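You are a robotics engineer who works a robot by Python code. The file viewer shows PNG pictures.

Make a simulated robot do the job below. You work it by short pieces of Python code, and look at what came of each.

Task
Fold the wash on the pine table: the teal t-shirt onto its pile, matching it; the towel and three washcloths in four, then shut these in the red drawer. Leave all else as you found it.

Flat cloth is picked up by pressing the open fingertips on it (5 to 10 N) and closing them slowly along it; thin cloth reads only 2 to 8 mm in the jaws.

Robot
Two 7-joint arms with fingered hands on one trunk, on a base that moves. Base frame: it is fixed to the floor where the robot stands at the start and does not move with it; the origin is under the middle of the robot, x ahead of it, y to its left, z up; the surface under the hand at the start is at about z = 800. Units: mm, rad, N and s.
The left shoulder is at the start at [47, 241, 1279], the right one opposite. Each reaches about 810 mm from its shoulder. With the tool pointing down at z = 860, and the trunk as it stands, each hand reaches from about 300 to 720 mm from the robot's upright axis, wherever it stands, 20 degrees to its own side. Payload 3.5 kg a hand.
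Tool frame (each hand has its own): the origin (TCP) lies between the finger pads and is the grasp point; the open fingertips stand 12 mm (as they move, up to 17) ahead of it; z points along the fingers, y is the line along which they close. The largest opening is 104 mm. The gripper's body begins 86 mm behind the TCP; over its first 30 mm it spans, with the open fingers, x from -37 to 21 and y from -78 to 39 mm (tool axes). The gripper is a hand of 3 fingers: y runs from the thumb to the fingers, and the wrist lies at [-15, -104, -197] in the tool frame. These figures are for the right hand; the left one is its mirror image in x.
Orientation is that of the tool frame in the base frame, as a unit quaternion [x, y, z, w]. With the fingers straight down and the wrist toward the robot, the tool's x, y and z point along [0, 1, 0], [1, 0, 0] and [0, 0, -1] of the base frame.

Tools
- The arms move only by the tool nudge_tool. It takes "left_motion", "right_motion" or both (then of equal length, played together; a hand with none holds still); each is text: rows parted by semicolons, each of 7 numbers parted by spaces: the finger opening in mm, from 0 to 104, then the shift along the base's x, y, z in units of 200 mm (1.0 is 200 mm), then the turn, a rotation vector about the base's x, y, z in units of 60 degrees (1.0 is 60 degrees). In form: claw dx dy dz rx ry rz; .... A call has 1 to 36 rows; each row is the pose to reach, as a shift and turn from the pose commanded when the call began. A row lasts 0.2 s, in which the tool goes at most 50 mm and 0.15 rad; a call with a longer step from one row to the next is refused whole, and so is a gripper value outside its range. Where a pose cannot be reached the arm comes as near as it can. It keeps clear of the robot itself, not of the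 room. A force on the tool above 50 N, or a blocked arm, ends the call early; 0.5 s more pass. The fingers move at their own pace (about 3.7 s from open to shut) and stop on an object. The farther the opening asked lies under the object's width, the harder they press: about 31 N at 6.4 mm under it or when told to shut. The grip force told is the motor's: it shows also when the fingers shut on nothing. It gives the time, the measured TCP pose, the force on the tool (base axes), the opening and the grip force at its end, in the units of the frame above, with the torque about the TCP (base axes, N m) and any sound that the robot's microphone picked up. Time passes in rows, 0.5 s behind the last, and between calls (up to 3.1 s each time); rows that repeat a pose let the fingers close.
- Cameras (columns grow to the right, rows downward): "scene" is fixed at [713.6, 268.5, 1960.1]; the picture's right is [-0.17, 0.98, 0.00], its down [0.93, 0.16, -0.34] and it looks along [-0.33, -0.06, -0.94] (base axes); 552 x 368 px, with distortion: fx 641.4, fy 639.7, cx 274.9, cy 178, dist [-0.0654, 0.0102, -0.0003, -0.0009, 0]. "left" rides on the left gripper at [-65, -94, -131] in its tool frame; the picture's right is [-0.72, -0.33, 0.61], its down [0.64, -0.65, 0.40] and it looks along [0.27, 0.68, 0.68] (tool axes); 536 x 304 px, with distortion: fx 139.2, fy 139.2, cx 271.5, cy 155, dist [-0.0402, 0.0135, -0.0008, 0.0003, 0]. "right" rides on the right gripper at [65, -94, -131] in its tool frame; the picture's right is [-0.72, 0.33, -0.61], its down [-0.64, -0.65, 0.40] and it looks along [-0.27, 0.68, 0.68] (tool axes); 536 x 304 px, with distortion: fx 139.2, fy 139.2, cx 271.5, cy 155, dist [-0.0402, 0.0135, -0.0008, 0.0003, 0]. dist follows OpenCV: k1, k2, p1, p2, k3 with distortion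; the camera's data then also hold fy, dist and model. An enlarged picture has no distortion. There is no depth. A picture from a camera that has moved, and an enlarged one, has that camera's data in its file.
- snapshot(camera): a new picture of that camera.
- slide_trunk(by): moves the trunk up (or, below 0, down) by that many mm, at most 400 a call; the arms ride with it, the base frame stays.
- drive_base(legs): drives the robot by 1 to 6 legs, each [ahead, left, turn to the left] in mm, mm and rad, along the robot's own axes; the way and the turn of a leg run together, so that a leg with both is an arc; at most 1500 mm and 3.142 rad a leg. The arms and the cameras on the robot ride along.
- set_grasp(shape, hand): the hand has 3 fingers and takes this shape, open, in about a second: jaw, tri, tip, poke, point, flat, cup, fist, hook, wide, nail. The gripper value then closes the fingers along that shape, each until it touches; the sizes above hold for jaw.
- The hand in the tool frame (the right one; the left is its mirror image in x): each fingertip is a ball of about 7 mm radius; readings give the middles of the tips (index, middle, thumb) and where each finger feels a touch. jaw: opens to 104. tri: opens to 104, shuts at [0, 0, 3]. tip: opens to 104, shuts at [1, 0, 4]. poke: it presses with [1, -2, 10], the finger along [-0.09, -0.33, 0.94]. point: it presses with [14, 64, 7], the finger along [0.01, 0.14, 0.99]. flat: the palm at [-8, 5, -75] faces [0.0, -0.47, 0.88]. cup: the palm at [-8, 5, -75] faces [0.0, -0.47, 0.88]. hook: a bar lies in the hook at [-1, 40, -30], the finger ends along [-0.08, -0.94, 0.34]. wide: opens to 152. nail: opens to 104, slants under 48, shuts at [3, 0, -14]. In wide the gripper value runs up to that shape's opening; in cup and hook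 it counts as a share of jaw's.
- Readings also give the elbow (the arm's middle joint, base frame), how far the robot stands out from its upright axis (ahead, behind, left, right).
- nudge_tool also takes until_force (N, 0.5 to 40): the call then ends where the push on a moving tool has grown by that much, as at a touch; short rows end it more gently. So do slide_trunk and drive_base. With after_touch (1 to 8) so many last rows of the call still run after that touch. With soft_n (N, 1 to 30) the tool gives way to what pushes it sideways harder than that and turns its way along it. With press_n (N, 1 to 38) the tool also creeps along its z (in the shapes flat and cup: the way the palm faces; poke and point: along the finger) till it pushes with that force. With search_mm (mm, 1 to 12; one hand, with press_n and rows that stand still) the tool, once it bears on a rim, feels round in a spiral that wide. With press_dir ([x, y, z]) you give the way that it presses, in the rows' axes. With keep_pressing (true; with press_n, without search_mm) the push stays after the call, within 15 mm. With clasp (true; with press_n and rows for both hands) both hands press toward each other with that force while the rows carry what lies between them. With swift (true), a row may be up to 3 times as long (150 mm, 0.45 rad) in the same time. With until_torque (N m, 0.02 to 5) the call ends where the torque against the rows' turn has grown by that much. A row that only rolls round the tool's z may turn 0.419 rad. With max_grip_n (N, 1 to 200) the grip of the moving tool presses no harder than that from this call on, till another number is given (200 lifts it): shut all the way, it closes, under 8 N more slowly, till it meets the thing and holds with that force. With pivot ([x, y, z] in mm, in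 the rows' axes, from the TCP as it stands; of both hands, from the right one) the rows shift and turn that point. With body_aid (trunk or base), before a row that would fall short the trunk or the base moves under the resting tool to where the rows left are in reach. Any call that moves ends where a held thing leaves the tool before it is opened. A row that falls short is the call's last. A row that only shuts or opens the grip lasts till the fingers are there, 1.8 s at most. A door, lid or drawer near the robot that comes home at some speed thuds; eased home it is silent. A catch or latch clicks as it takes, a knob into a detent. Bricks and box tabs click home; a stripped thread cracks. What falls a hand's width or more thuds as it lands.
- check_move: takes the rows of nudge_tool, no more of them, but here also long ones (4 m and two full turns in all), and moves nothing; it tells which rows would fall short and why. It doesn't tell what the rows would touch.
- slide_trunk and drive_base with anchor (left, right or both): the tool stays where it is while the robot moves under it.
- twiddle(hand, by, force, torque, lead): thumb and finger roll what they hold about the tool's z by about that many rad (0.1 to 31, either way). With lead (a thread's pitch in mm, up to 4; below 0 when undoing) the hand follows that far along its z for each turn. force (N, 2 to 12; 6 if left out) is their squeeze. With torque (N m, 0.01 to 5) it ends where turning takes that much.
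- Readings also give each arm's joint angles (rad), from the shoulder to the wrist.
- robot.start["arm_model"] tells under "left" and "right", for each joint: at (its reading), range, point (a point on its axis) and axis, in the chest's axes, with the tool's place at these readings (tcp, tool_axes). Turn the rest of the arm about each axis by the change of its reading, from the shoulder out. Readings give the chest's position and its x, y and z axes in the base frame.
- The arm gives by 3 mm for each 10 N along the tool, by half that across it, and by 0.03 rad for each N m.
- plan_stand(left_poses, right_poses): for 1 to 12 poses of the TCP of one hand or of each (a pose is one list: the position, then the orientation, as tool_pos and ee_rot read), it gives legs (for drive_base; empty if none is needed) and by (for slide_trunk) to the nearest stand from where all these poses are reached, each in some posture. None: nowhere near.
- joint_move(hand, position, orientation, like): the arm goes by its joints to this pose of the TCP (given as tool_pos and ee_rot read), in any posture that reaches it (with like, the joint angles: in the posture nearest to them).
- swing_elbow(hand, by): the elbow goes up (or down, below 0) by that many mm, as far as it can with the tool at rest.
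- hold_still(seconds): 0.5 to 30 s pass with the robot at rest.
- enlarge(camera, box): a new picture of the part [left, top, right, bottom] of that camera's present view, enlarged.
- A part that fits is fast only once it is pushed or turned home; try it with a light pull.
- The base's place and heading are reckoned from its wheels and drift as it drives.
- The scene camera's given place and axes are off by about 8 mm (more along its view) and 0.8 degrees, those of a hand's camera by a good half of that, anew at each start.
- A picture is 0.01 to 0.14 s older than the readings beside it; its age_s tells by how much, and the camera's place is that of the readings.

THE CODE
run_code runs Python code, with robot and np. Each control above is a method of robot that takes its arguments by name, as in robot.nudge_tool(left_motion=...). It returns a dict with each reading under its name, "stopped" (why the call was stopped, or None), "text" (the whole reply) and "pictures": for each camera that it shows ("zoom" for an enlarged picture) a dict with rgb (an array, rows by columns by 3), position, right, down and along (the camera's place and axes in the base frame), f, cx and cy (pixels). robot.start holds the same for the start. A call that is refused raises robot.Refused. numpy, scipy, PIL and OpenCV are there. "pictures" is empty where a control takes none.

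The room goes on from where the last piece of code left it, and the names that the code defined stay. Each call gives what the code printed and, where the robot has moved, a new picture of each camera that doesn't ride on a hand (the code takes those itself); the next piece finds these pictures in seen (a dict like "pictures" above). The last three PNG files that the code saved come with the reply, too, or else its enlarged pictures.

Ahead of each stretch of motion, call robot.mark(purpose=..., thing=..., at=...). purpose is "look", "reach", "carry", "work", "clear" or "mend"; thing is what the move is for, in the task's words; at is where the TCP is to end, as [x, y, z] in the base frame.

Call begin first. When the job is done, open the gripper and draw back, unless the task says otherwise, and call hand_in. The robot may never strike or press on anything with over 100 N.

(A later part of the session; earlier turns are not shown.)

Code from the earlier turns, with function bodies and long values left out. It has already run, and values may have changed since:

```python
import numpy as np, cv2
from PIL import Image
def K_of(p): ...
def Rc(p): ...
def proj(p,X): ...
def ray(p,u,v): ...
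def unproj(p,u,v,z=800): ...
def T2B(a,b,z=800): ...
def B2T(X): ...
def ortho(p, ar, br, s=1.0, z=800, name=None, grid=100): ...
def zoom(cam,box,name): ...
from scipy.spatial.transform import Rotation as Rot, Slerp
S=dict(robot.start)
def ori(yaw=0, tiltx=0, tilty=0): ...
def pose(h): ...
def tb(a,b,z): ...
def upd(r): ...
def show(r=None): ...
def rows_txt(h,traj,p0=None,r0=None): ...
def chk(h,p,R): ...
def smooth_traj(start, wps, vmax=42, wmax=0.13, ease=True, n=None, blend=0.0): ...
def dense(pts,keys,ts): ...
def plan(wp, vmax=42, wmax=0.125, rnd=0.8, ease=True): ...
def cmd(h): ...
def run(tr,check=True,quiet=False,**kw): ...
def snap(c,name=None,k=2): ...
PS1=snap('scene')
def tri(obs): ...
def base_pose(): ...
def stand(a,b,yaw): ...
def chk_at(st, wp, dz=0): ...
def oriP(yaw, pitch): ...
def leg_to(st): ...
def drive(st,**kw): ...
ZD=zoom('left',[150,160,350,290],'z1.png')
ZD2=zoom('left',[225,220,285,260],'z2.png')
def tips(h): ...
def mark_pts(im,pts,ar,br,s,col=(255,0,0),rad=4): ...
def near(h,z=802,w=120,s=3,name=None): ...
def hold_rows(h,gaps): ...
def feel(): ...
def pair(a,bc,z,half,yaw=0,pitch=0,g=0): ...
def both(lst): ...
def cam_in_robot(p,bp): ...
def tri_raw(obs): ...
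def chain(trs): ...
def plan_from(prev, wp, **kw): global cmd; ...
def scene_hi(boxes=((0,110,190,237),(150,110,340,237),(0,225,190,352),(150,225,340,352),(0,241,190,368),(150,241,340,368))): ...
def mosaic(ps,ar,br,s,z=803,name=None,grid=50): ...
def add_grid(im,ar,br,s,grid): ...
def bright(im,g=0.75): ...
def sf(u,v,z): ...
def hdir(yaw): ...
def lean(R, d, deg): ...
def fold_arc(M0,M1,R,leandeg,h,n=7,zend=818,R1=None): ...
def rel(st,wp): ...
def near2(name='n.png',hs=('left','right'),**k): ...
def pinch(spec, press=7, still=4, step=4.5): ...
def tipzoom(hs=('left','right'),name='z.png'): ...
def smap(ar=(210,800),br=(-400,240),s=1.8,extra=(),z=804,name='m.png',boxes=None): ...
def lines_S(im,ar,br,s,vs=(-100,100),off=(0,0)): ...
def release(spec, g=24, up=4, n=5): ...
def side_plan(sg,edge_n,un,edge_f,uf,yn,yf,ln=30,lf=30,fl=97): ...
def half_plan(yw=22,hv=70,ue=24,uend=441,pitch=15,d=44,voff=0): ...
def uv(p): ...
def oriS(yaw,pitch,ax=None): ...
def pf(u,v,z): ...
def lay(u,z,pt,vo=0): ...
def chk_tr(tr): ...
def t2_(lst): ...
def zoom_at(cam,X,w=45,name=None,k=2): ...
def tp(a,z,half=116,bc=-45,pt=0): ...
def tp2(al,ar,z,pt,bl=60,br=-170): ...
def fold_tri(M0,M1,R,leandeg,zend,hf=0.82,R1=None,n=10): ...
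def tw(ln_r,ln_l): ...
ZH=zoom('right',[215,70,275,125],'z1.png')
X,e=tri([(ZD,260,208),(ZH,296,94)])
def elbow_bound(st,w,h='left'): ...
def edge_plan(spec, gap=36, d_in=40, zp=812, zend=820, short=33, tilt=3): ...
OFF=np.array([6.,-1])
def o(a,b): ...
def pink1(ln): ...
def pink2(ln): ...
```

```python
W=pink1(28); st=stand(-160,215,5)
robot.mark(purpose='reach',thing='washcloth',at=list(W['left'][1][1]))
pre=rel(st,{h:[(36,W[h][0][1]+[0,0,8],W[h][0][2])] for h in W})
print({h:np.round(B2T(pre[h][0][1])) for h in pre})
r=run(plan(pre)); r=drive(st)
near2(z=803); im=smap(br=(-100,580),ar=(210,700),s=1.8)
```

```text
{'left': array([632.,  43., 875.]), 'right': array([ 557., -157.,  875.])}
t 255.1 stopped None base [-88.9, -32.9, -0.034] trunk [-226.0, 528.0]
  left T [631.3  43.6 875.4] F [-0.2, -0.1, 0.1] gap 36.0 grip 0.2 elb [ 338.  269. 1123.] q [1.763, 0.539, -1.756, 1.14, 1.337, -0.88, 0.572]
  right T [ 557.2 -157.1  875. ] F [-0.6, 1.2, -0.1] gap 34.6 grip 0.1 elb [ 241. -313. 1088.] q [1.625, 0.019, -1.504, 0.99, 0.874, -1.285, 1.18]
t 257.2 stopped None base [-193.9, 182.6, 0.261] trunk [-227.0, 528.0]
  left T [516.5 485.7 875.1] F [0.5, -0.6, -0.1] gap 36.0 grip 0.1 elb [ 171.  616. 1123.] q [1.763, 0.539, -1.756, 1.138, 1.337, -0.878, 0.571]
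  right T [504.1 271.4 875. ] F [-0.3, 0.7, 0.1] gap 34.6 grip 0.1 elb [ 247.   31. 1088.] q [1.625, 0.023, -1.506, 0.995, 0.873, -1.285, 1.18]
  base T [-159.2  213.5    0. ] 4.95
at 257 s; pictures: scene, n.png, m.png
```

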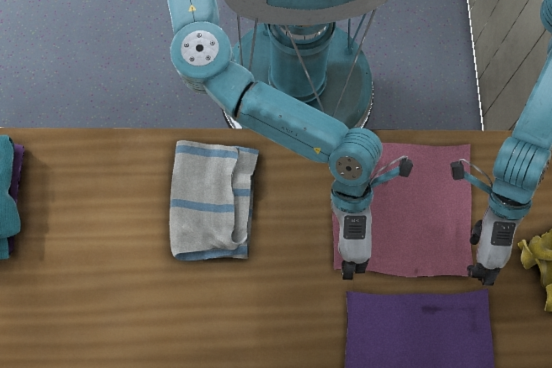

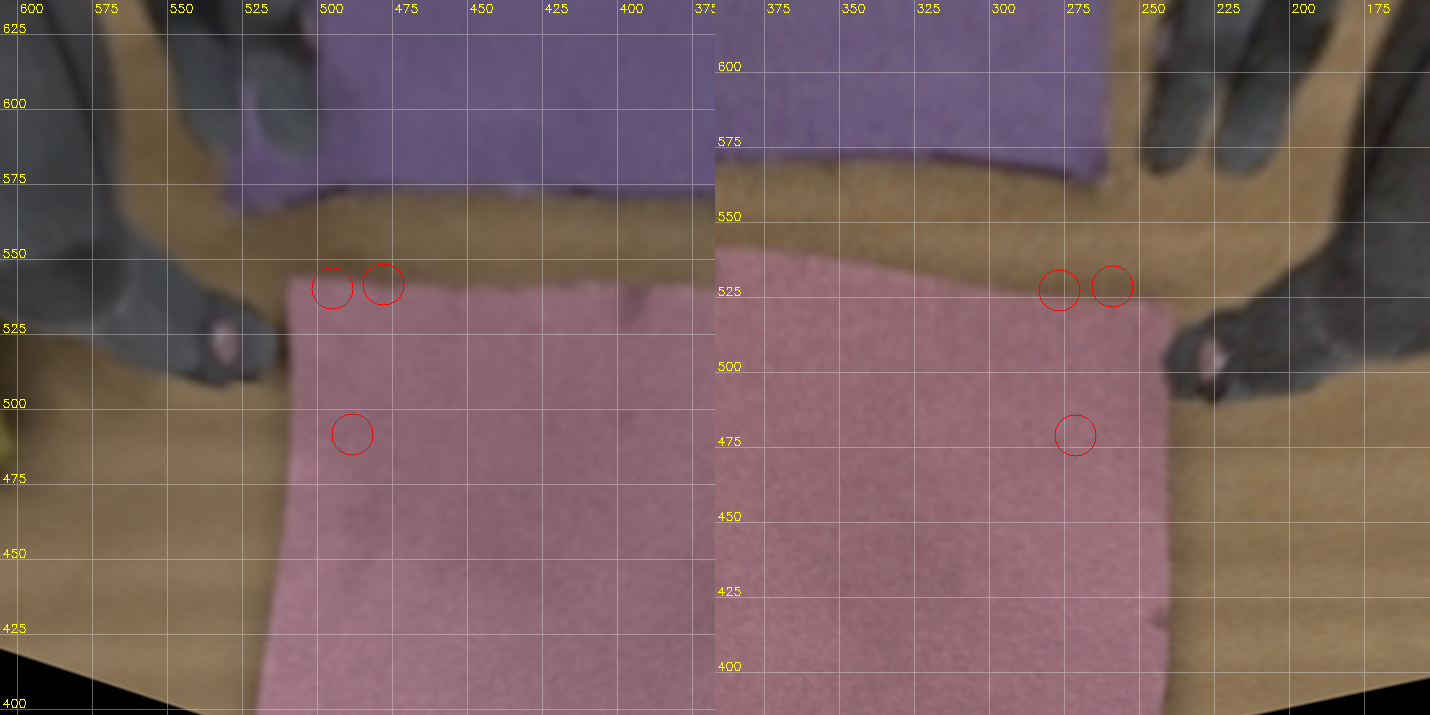

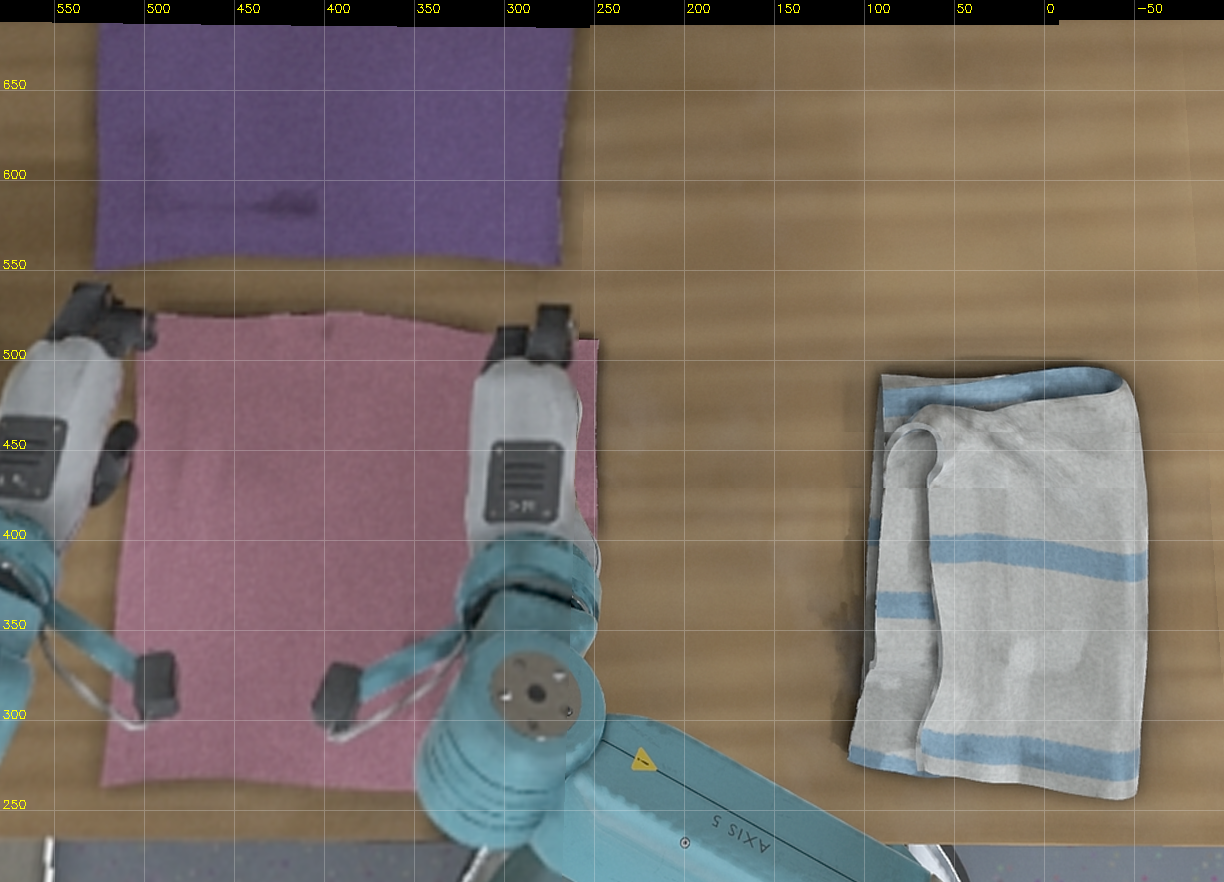

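```python
_snap0=snap
def fixcam(p,h):
    q=dict(p); R=pose(h)[1]; q['position']=p['position']+R.apply([-4. if h=='left' else 4.,2,0]); return q
def snap(c,name=None,k=2):
    p=_snap0(c,name,k); return fixcam(p,c) if c!='scene' else p
_zoom_at0=zoom_at
def zoom_at(cam,X,w=45,name=None,k=2):
    z=_zoom_at0(cam,X,w,name,k); return fixcam(z,cam) if cam!='scene' else z
W=edge_plan({'left':((542,484),(281,502),-3,28,-8),'right':((524,266),(263,284),-3,28,6)})
print(chk_at(base_pose(),W))
r=run(plan({h:[(36,W[h][1][1]+[0,0,7],W[h][1][2])] for h in W},vmax=22))
r=pinch({h:(36,W[h][2][1]-W[h][1][1]) for h in W},still=4)
tipzoom()
```

```text
every row is in reach
t 259.3 stopped None base [-194.1, 183.0, 0.261] trunk [-227.0, 528.0]
  left T [527.9 485.2 818.9] F [0.1, -0.6, 0.2] gap 36.0 grip 0.1 elb [ 179.  594. 1090.] q [1.644, 0.457, -1.745, 0.977, 1.307, -0.789, 0.545]
  right T [510.  265.9 819.7] F [-1.0, 0.8, 0.3] gap 34.6 grip 0.0 elb [ 239.   39. 1059.] q [1.529, -0.007, -1.527, 0.89, 0.808, -1.182, 1.182]
t 262.6 stopped None base [-194.2, 183.0, 0.261] trunk [-227.0, 528.0]
  left T [510.6 483.9 812. ] F [1.9, -1.5, 8.0] gap 4.0 grip 30.9 elb [ 169.  612. 1088.] q [1.637, 0.525, -1.758, 1.114, 1.222, -0.775, 0.651]
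  right T [492.6 266.5 812.5] F [2.4, -1.0, 7.4] gap 6.9 grip 31.0 elb [ 240.   27. 1052.] q [1.506, 0.035, -1.536, 1.012, 0.761, -1.222, 1.264]
    left [[-8.0, 11.0, 3.8], [11.9, 6.3, 1.8], [-1.8, -2.9, -0.5]] [-0.04, 0.0, 0.01]
    right [[5.4, 11.4, 3.7], [-11.4, 7.7, 1.9], [3.7, -2.6, -0.5]] [0.03, -0.13, -0.04]
at 263 s; pictures: scene, z.png
```

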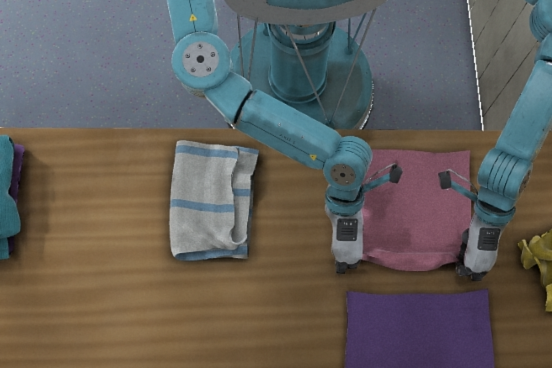

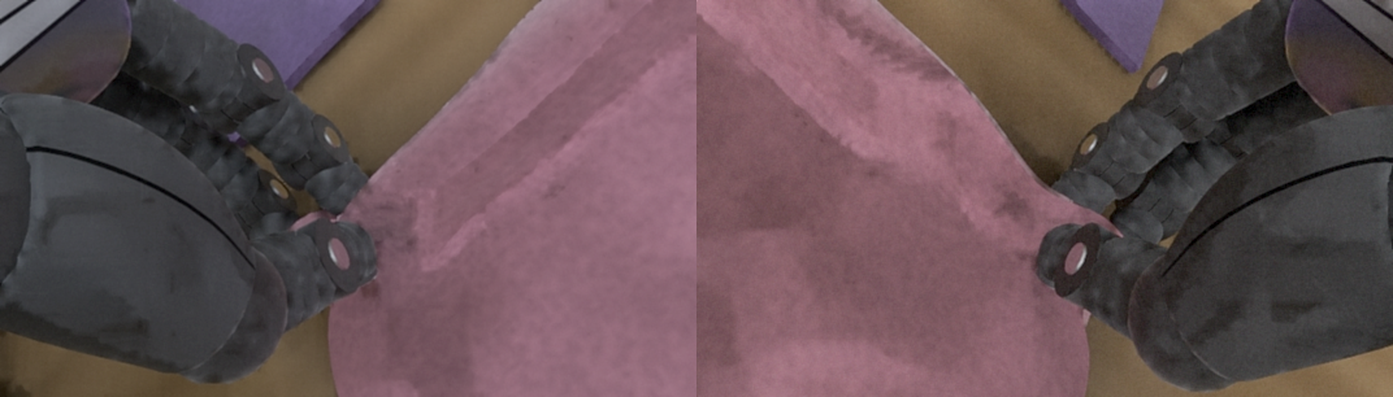

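```python
robot.mark(purpose='work',thing='washcloth',at=list(W['left'][-1][1]))
W=edge_plan({'left':((542,484),(293,502),-3,28,-8),'right':((524,266),(275,284),-3,28,6)})
r=run(plan({h:W[h][3:8] for h in W},vmax=24,wmax=0.08,rnd=0.5))
PL=snap('left'); PR=snap('right'); PS=snap('scene')
Image.fromarray(bright(np.hstack([ortho(p,(220,480),(220,560),1.5*1,z=802,grid=20) for p in(PL,PR,PS)]))).save('n.png')
```

```text
t 264.6 stopped None base [-194.1, 183.0, 0.261] trunk [-227.0, 528.0]
  left T [415.5 494.6 885.9] F [0.6, 0.1, -0.4] gap 2.6 grip 30.9 elb [  78.  713. 1114.] q [1.717, 0.983, -1.751, 1.937, 0.679, -0.869, 1.148]
  right T [398.3 275.  887. ] F [0.3, 0.4, -0.1] gap 6.3 grip 30.8 elb [ 249.  -18. 1075.] q [1.592, 0.187, -1.607, 1.74, 0.539, -1.599, 1.618]
at 265 s; pictures: scene, n.png
```

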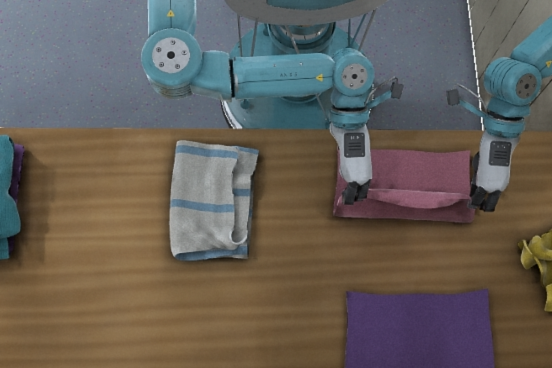

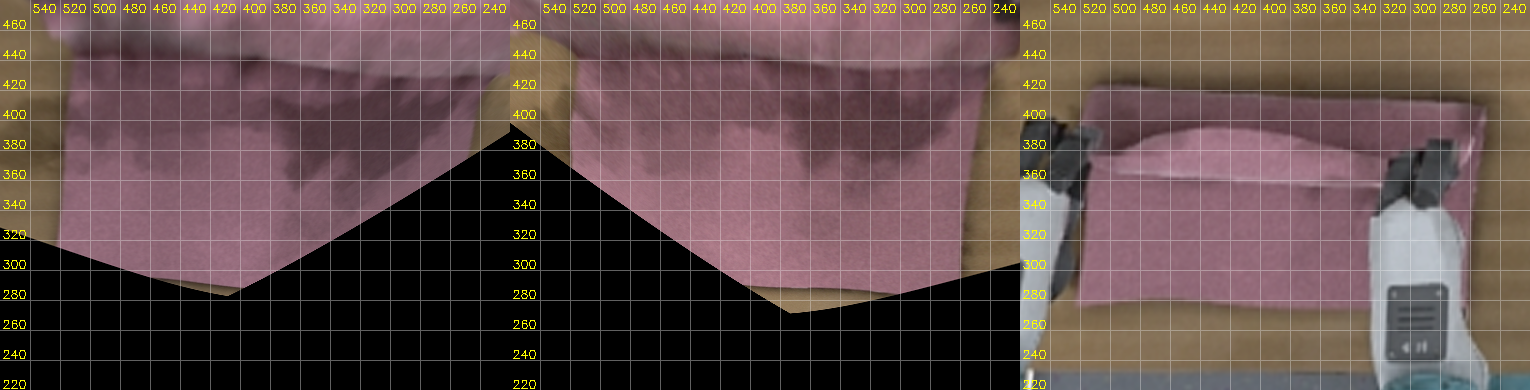

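```python
W=edge_plan({'left':((542,484),(292,499),-3,30,-8),'right':((524,266),(281,282),-3,30,6)},short=31)
r=run(plan({h:W[h][8:] for h in W},vmax=20,wmax=0.08,rnd=0.5))
BX=((300,110,490,237),(300,200,490,327))
im=smap(br=(200,580),ar=(220,470),s=2.5,name='m0.png',boxes=BX)
robot.mark(purpose='clear',thing='washcloth',at=list(pose('left')[0]+[0,0,60]))
t1=release({'left':tb(-5,0,0),'right':tb(-5,0,0)},g=24,up=6)
wp={h:[(26,t1[h][-1][1]+tb(-6,0,18),lean(t1[h][-1][2],hdir(0),8)),(34,t1[h][-1][1]+tb(0,0,60),lean(t1[h][-1][2],hdir(0),22))] for h in t1}
r=run(chain([t1,plan_from(t1,wp,vmax=20,wmax=0.1)]))
im=smap(br=(200,580),ar=(220,470),s=2.5,boxes=BX); tipzoom()
```

```text
t 266.7 stopped None base [-194.1, 183.0, 0.261] trunk [-227.0, 528.0]
  left T [322.9 496.9 820.7] F [0.9, 1.7, -1.0] gap 2.0 grip 31.0 elb [  -5.  743. 1057.] q [1.215, 1.215, -1.716, 2.241, -0.365, -0.876, 1.686]
  right T [311.6 279.7 820.2] F [-0.3, 0.1, 0.5] gap 5.9 grip 30.5 elb [ 231.   15. 1022.] q [1.438, 0.065, -1.963, 1.93, 0.068, -1.878, 1.901]
t 269.4 stopped None base [-194.1, 183.0, 0.261] trunk [-227.0, 528.0]
  left T [318.3 497.  886.1] F [0.2, 0.4, -0.8] gap 34.6 grip 0.2 elb [  16.  746. 1113.] q [1.682, 1.216, -1.714, 2.274, 0.703, -0.96, 1.136]
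  right T [306.1 279.6 886. ] F [-1.2, 1.1, 0.0] gap 33.0 grip 0.1 elb [ 246.  -12. 1059.] q [1.536, 0.161, -1.573, 1.995, 0.581, -1.813, 1.663]
at 269 s; pictures: scene, m0.png, m.png, z.png
```

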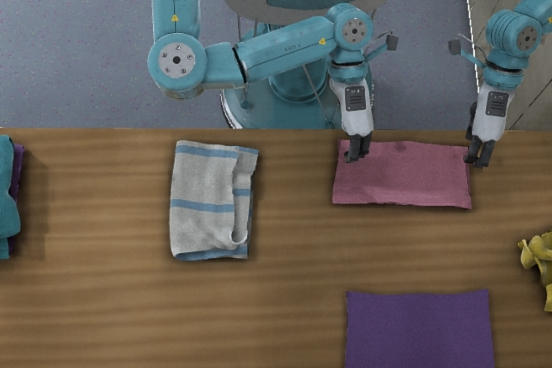

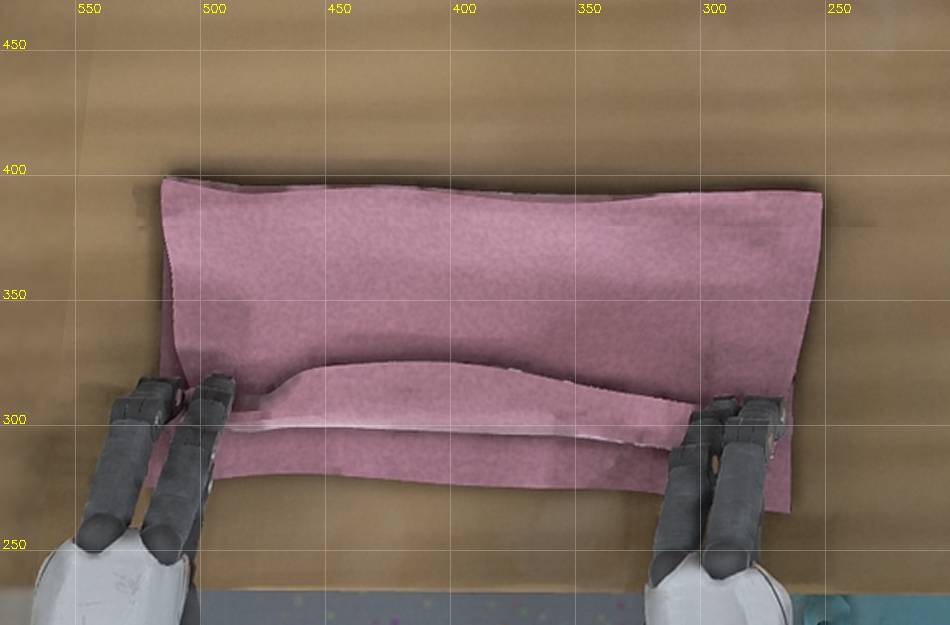

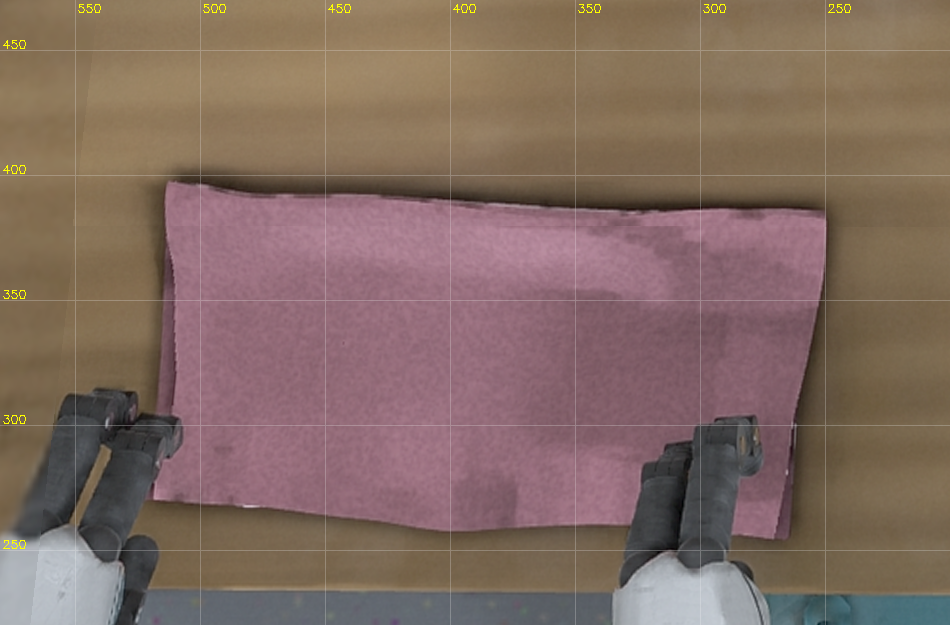

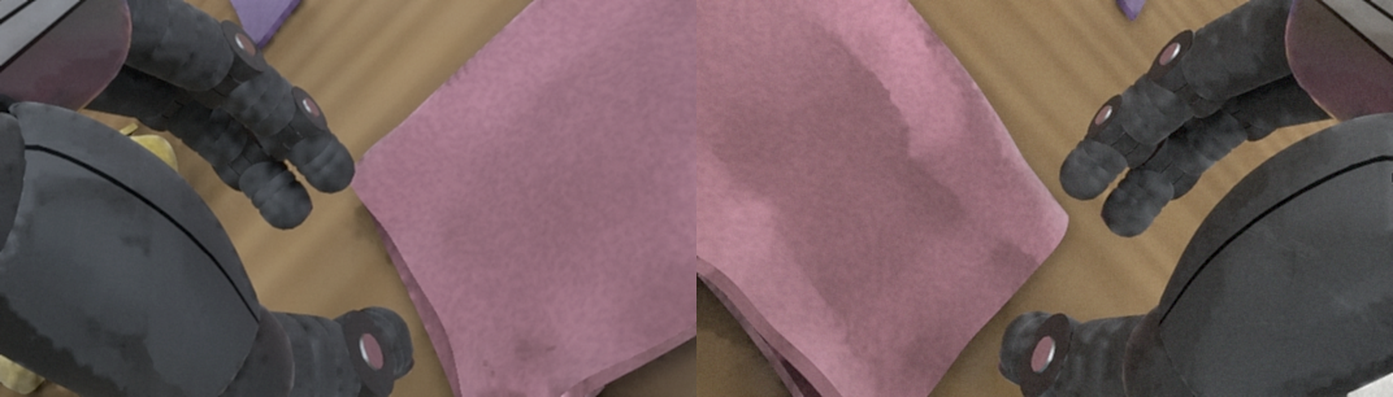

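```python
W=edge_plan({'left':((332,254),(347,512),-93,22)},tilt=8,zend=824,short=36,gap=38,d_in=40)
robot.mark(purpose='reach',thing='washcloth',at=list(W['left'][1][1]))
r=run(plan({'left':[(38,W['left'][0][1],W['left'][0][2])],'right':[(36,tb(400,40,930),ori(15))]}))
near2(hs=('left',),z=804)
```

```text
t 272.6 stopped None base [-194.2, 183.0, 0.261] trunk [-227.0, 528.0]
  left T [332.4 267.7 867.3] F [-0.6, -0.2, 0.0] gap 38.0 grip 0.1 elb [ 192.  568. 1117.] q [1.737, 0.367, -1.702, 1.511, 1.861, -1.014, -0.672]
  right T [400.7  40.1 930.3] F [-0.8, 0.6, 0.4] gap 34.6 grip 0.1 elb [ 156. -239. 1104.] q [1.602, 0.998, -1.381, 2.042, 1.007, -1.243, 0.927]
at 273 s; pictures: scene, n.png
```

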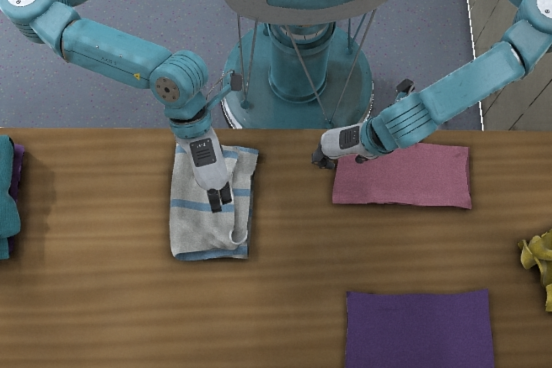

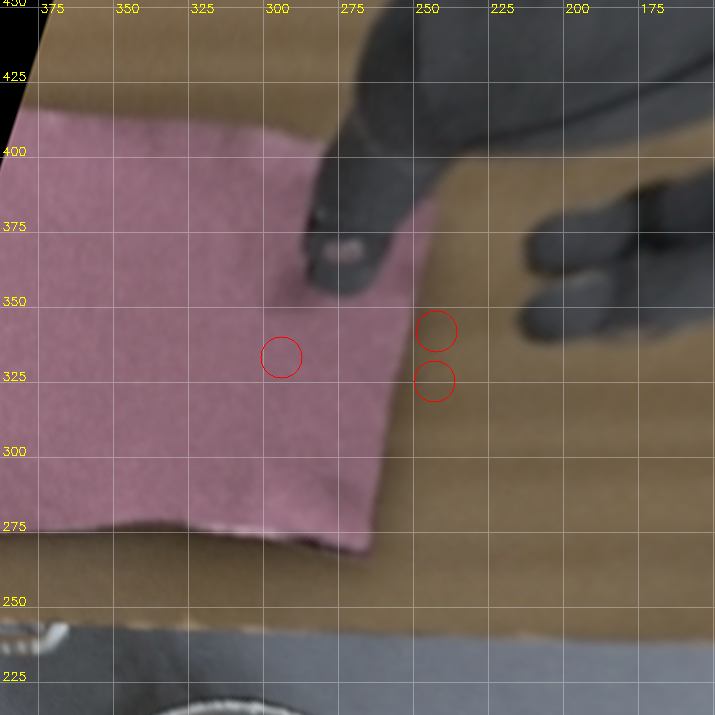

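```python
W=edge_plan({'left':((334,254),(347,506),-97,22)},tilt=8,zend=824,short=36,gap=38,d_in=40)
r=run(plan({'left':[(38,W['left'][1][1]+[0,0,9],W['left'][1][2])]},vmax=22),quiet=True)
r=pinch({'left':(38,(W['left'][2][1]-W['left'][1][1])*1.1)},still=5,press=8)
z=zoom_at('left',pose('left')[0],75,'z0.png')
robot.mark(purpose='work',thing='washcloth',at=list(W['left'][-1][1]))
r=run(plan({'left':W['left'][3:8]},vmax=22,wmax=0.08,rnd=0.5))
im=smap(br=(200,580),ar=(220,470),s=2.5,boxes=BX); z=zoom_at('left',pose('left')[0]+[0,0,-30],120,'z1.png')
```

```text
t 277.2 stopped None base [-194.1, 183.0, 0.261] trunk [-227.0, 528.0]
  left T [339.  288.8 814.1] F [0.4, -3.5, 7.8] gap 6.6 grip 31.2 elb [ 186.  572. 1081.] q [1.609, 0.382, -1.691, 1.421, 1.841, -1.011, -0.864]
  right T [400.3  39.7 930.4] F [-1.0, 0.5, 0.1] gap 34.6 grip 0.1 elb [ 156. -239. 1104.] q [1.602, 0.998, -1.381, 2.042, 1.005, -1.243, 0.927]
    left [[-5.8, 11.9, 4.2], [10.3, 8.1, 2.1], [-1.7, -4.3, -0.2]] [0.03, -0.06, 0.03]
t 279.0 stopped None base [-194.2, 183.0, 0.261] trunk [-227.0, 528.0]
  left T [342.3 380.3 889.4] F [0.7, -0.5, -0.5] gap 3.0 grip 30.9 elb [ 136.  657. 1088.] q [1.588, 0.71, -1.484, 1.484, 2.128, -1.154, -1.183]
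  right T [400.7  39.9 930.2] F [-1.1, 0.6, 0.2] gap 34.6 grip 0.2 elb [ 155. -239. 1104.] q [1.602, 0.998, -1.381, 2.042, 1.005, -1.243, 0.927]
at 279 s; pictures: scene, z0.png, m.png, z1.png
```

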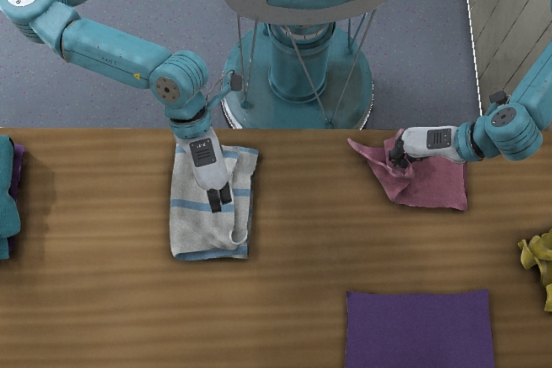

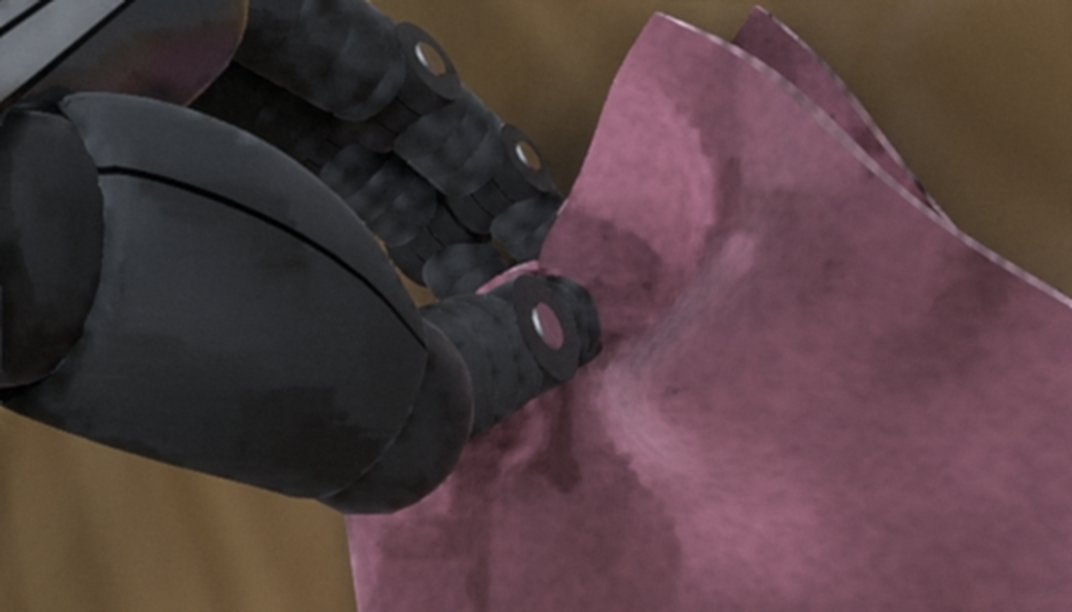

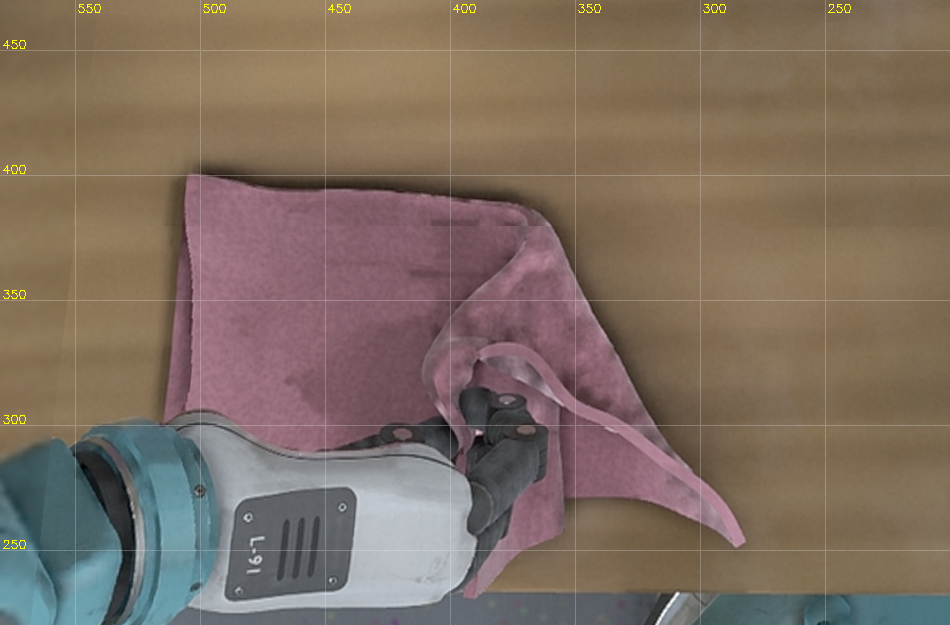

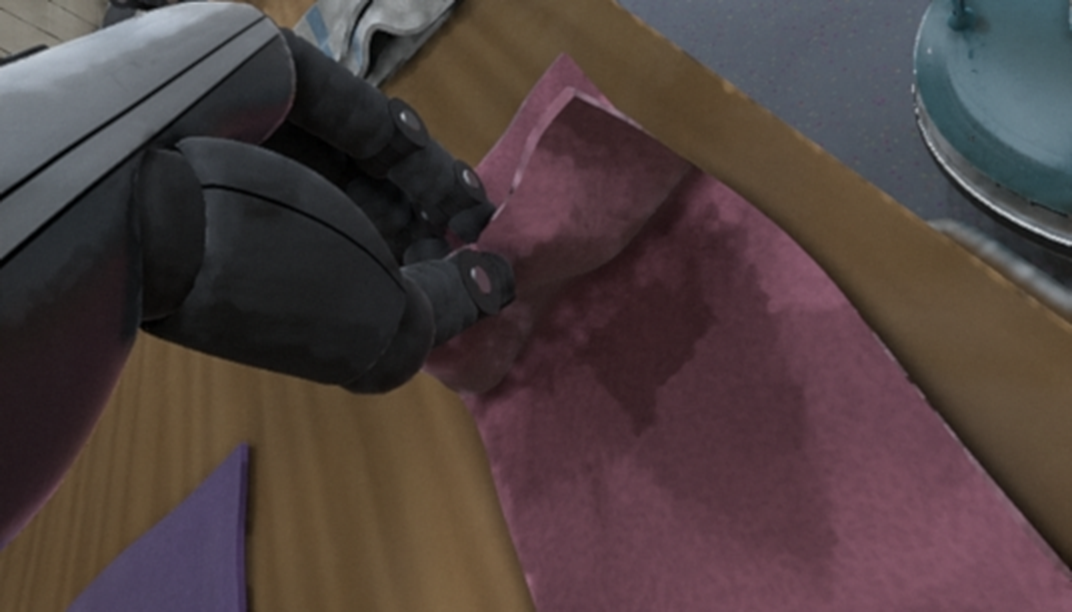

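```python
robot.mark(purpose='mend',thing='washcloth',at=list(W['left'][1][1]))
R=W['left'][1][2]
wp={'left':[(0,tb(340,335,858),R),(0,tb(337,290,826),R),(0,tb(336,280,820),R)]}
t1=plan(wp,vmax=18,wmax=0.08,rnd=0.5)
t2={'left':[(40,tb(336,280-k*2.2,820+k*1.6),R) for k in range(1,7)]}
r=run(chain([t1,t2]))
near2(hs=('left',),z=804); z=zoom_at('left',pose('left')[0],90,'z1.png'); im=smap(br=(200,580),ar=(220,470),s=2.5,boxes=BX)
```

```text
t 282.4 stopped None base [-194.1, 183.0, 0.261] trunk [-227.0, 528.0]
  left T [335.6 266.5 829.1] F [-0.4, 0.0, -0.2] gap 40.3 grip 0.0 elb [ 192.  561. 1085.] q [1.628, 0.34, -1.667, 1.435, 1.822, -1.028, -0.805]
  right T [400.8  39.8 930.1] F [-0.6, 0.6, 0.6] gap 34.6 grip 0.1 elb [ 156. -239. 1104.] q [1.604, 0.998, -1.379, 2.044, 1.007, -1.244, 0.927]
at 282 s; pictures: scene, n.png, z1.png, m.png
```

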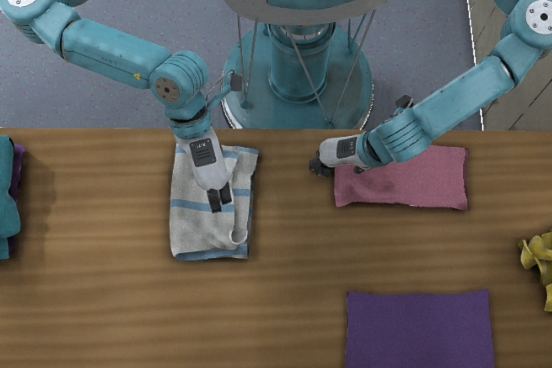

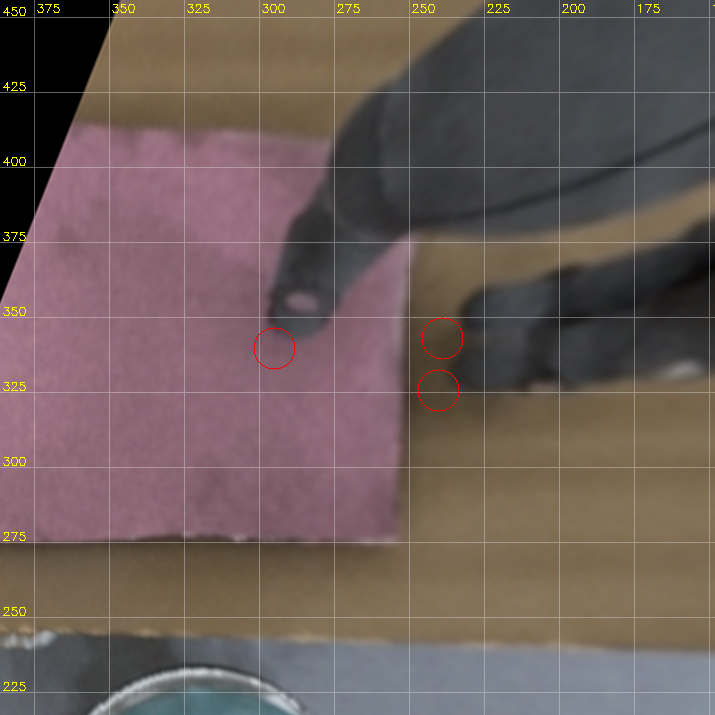

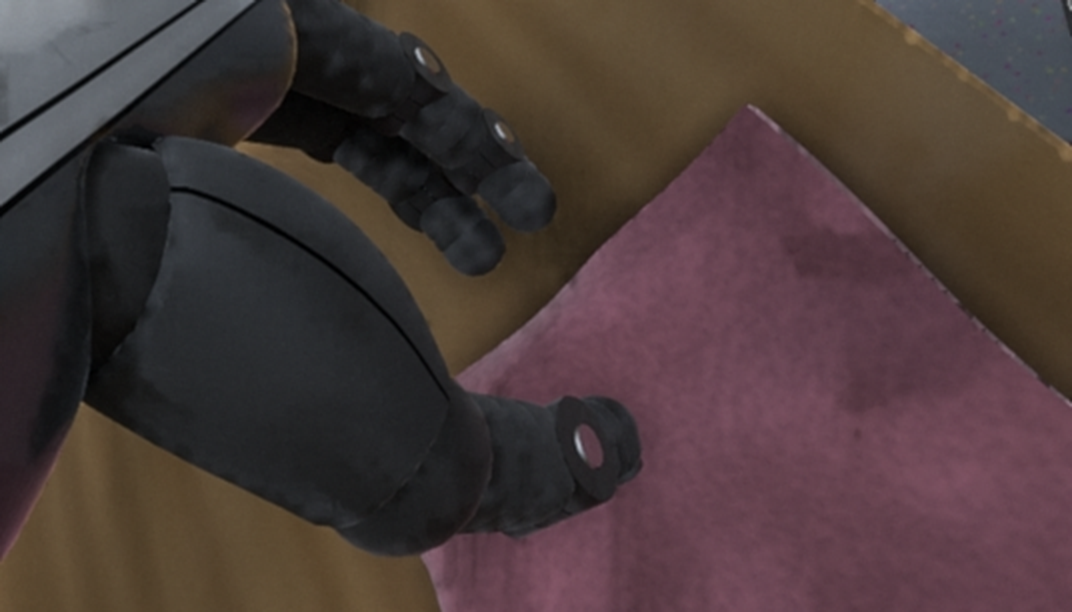

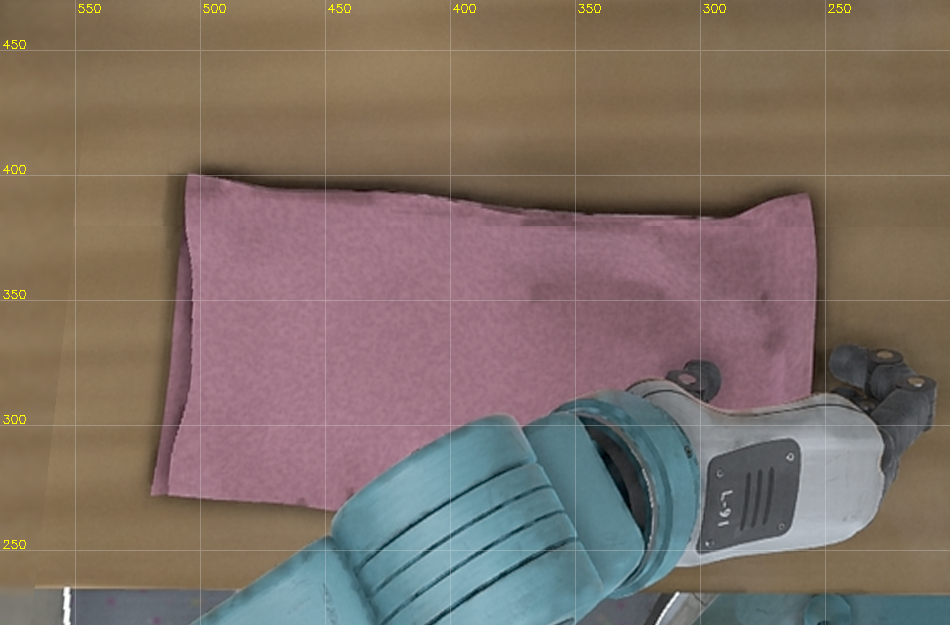

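```python
print(BX)
near2('n.png',hs=('left',))
smap(ar=(210,860),br=(-100,660),s=1.4,name='m.png')
print(B2T(pose('left')[0]), [B2T(t) for t in tips('left')])
```

```text
((300, 110, 490, 237), (300, 200, 490, 327))
[335.57133398 266.4770343  829.1       ] [array([325.67560063, 240.46249142, 821.7946581 ]), array([343.05593117, 239.18156745, 821.47318581]), array([339.47096015, 295.10230971, 830.37535232])]
at 282 s; pictures: n.png, m.png
```

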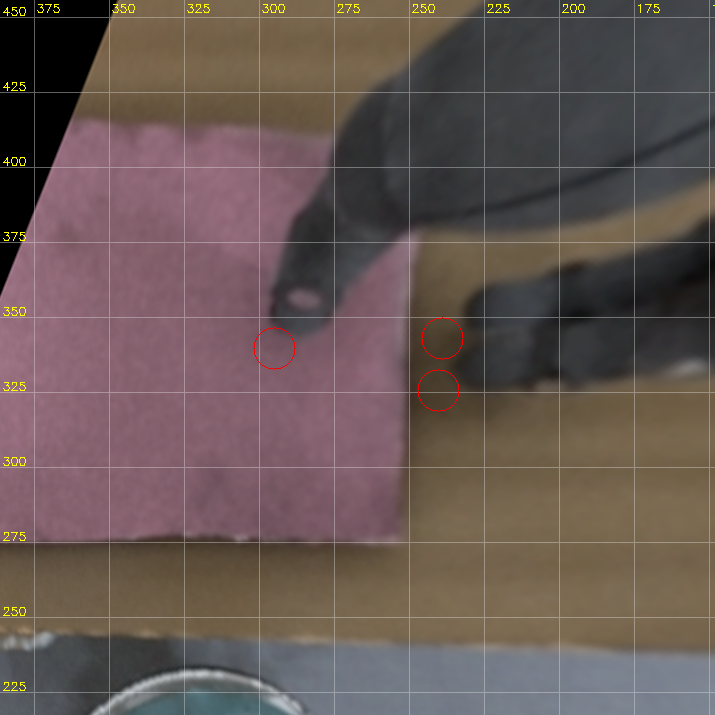

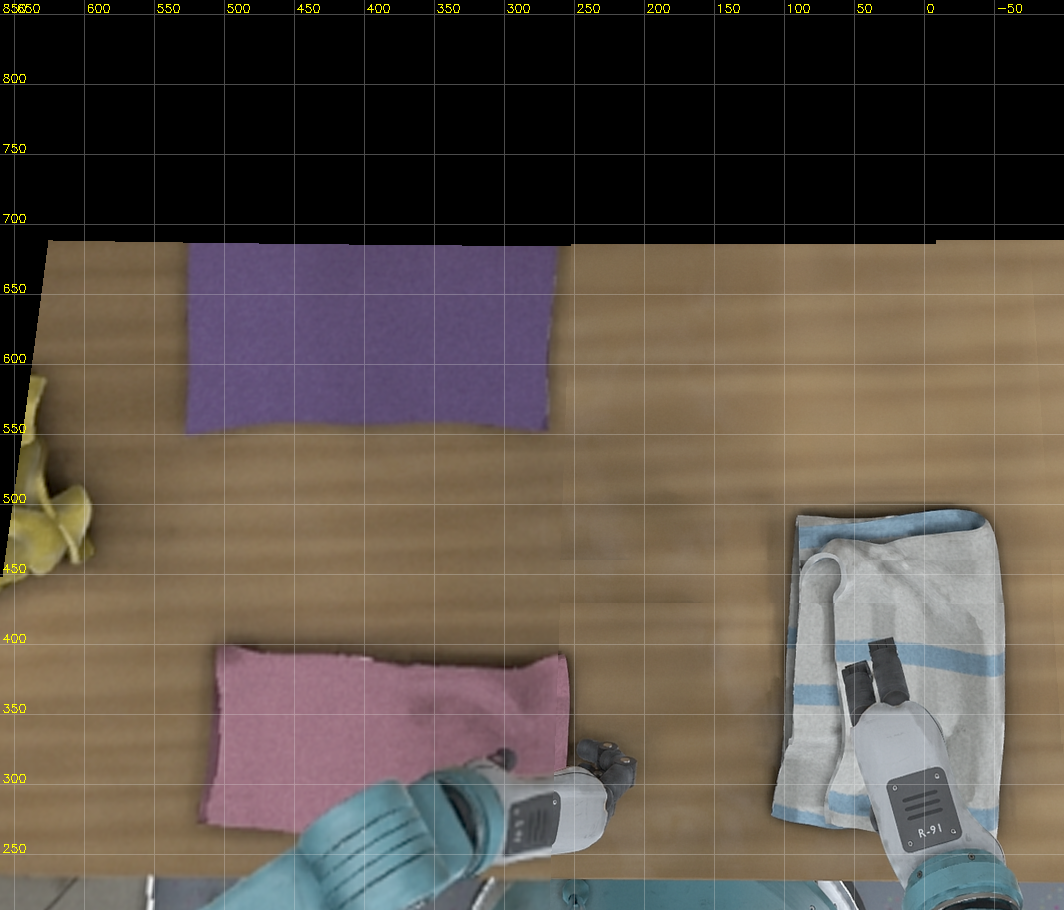

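```python
def pinch2(spec,press=7,still=3,step=4.5):
    # spec: {hand:(gap, shift of the TCP over the closing, extra tilt deg)}; wrist leans against the shift
    g0=max(v[0] for v in spec.values()); n=int(np.ceil(g0/step)); tr={}
    for h,(g,sh,tl) in spec.items():
        p,R=pose(h); sh=np.asarray(sh,float); y=sh/np.linalg.norm(sh)
        f=lambda k:min(1,k/(n-2))**1.7
        tr[h]=[(g,p,R)]*still+[(g*(1-k/n),p+sh*k/n,lean(R,-y,tl*f(k))) for k in range(1,n+1)]+[(0,p+sh,lean(R,-y,tl))]*2
    r=run(tr,press_n=press)
    for h in spec: print('   ',h,np.round([B2T(t) for t in tips(h)],1).tolist(),S[h+'_torque'])
    return r
w=edge_plan({'left':((338,252),(347,506),-95,22)},gap=44,d_in=47,zend=824,short=42,tilt=8)['left']
print([np.round(B2T(x[1])) for x in w])
robot.mark(purpose='mend',thing='pink washcloth',at=list(map(float,w[2][1])))
run(plan({'left':[(44,w[1][1]+[0,0,8],w[1][2])]},vmax=20))
pinch2({'left':(44,w[2][1]-w[1][1],10)},press=8)
tipzoom(('left',))
```

```text
[array([340., 270., 867.]), array([340., 270., 812.]), array([341., 292., 812.]), array([342., 309., 832.]), array([343., 326., 853.]), array([343., 343., 873.]), array([344., 361., 887.]), array([345., 378., 889.]), array([345., 395., 885.]), array([346., 412., 869.]), array([346., 430., 854.]), array([347., 447., 839.]), array([348., 464., 824.])]
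t 283.1 stopped None base [-194.1, 183.0, 0.261] trunk [-227.0, 528.0]
  left T [339.8 269.9 820.1] F [-0.6, -0.7, 0.2] gap 43.2 grip 0.0 elb [ 191.  561. 1082.] q [1.618, 0.34, -1.677, 1.422, 1.798, -1.007, -0.77]
  right T [400.7  39.8 930.2] F [-1.0, 1.0, 0.7] gap 34.6 grip 0.0 elb [ 156. -239. 1104.] q [1.604, 0.998, -1.379, 2.044, 1.007, -1.244, 0.927]
t 286.6 stopped None base [-194.1, 183.0, 0.261] trunk [-227.0, 528.0]
  left T [342.8 290.5 814.9] F [1.9, -3.6, 7.8] gap 7.3 grip 30.6 elb [ 197.  548. 1094.] q [1.667, 0.295, -1.74, 1.405, 1.719, -1.091, -0.689]
  right T [400.7  39.5 930.2] F [-1.2, 0.3, 0.4] gap 34.6 grip 0.2 elb [ 156. -239. 1104.] q [1.604, 0.998, -1.379, 2.044, 1.007, -1.244, 0.927]
    left [[335.4, 280.5, 806.8], [352.5, 283.5, 810.3], [338.7, 294.9, 816.5]] [0.0, -0.08, 0.06]
at 287 s; pictures: scene, z.png
```

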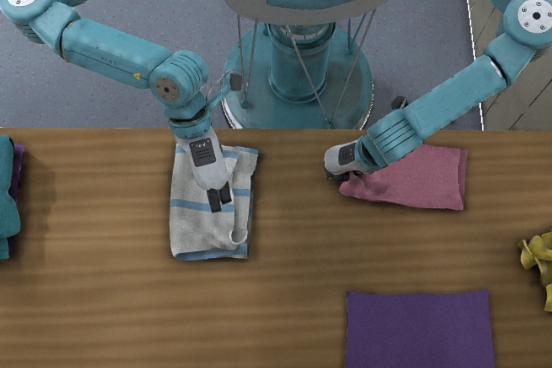

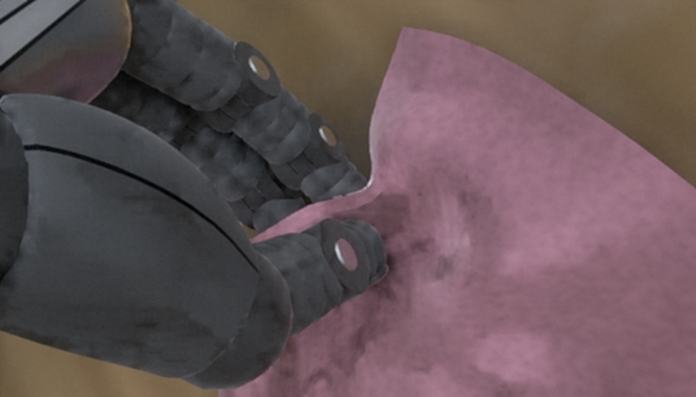

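```python
p,R=pose('left')
fw=fold_tri(p,w[-1][1],R,22+18,824)
robot.mark(purpose='work',thing='pink washcloth',at=list(map(float,fw[4][1])))
run(plan({'left':fw[:5]},vmax=26))
tipzoom(('left',))
zoom_at('scene',tb(345,380,830),w=70,name='s.png')
snap('left','l.png')
```

```text
t 288.2 stopped None base [-194.1, 183.0, 0.261] trunk [-227.0, 528.0]
  left T [344.5 379.5 886.3] F [0.6, -0.7, -0.2] gap 6.6 grip 31.5 elb [ 139.  656. 1096.] q [1.623, 0.702, -1.517, 1.529, 2.028, -1.124, -1.058]
  right T [400.9  39.6 929.8] F [-0.6, 0.4, 0.5] gap 34.6 grip 0.2 elb [ 156. -239. 1108.] q [1.623, 1.0, -1.408, 2.042, 1.011, -1.23, 0.935]
at 288 s; pictures: scene, z.png, s.png, l.png
```

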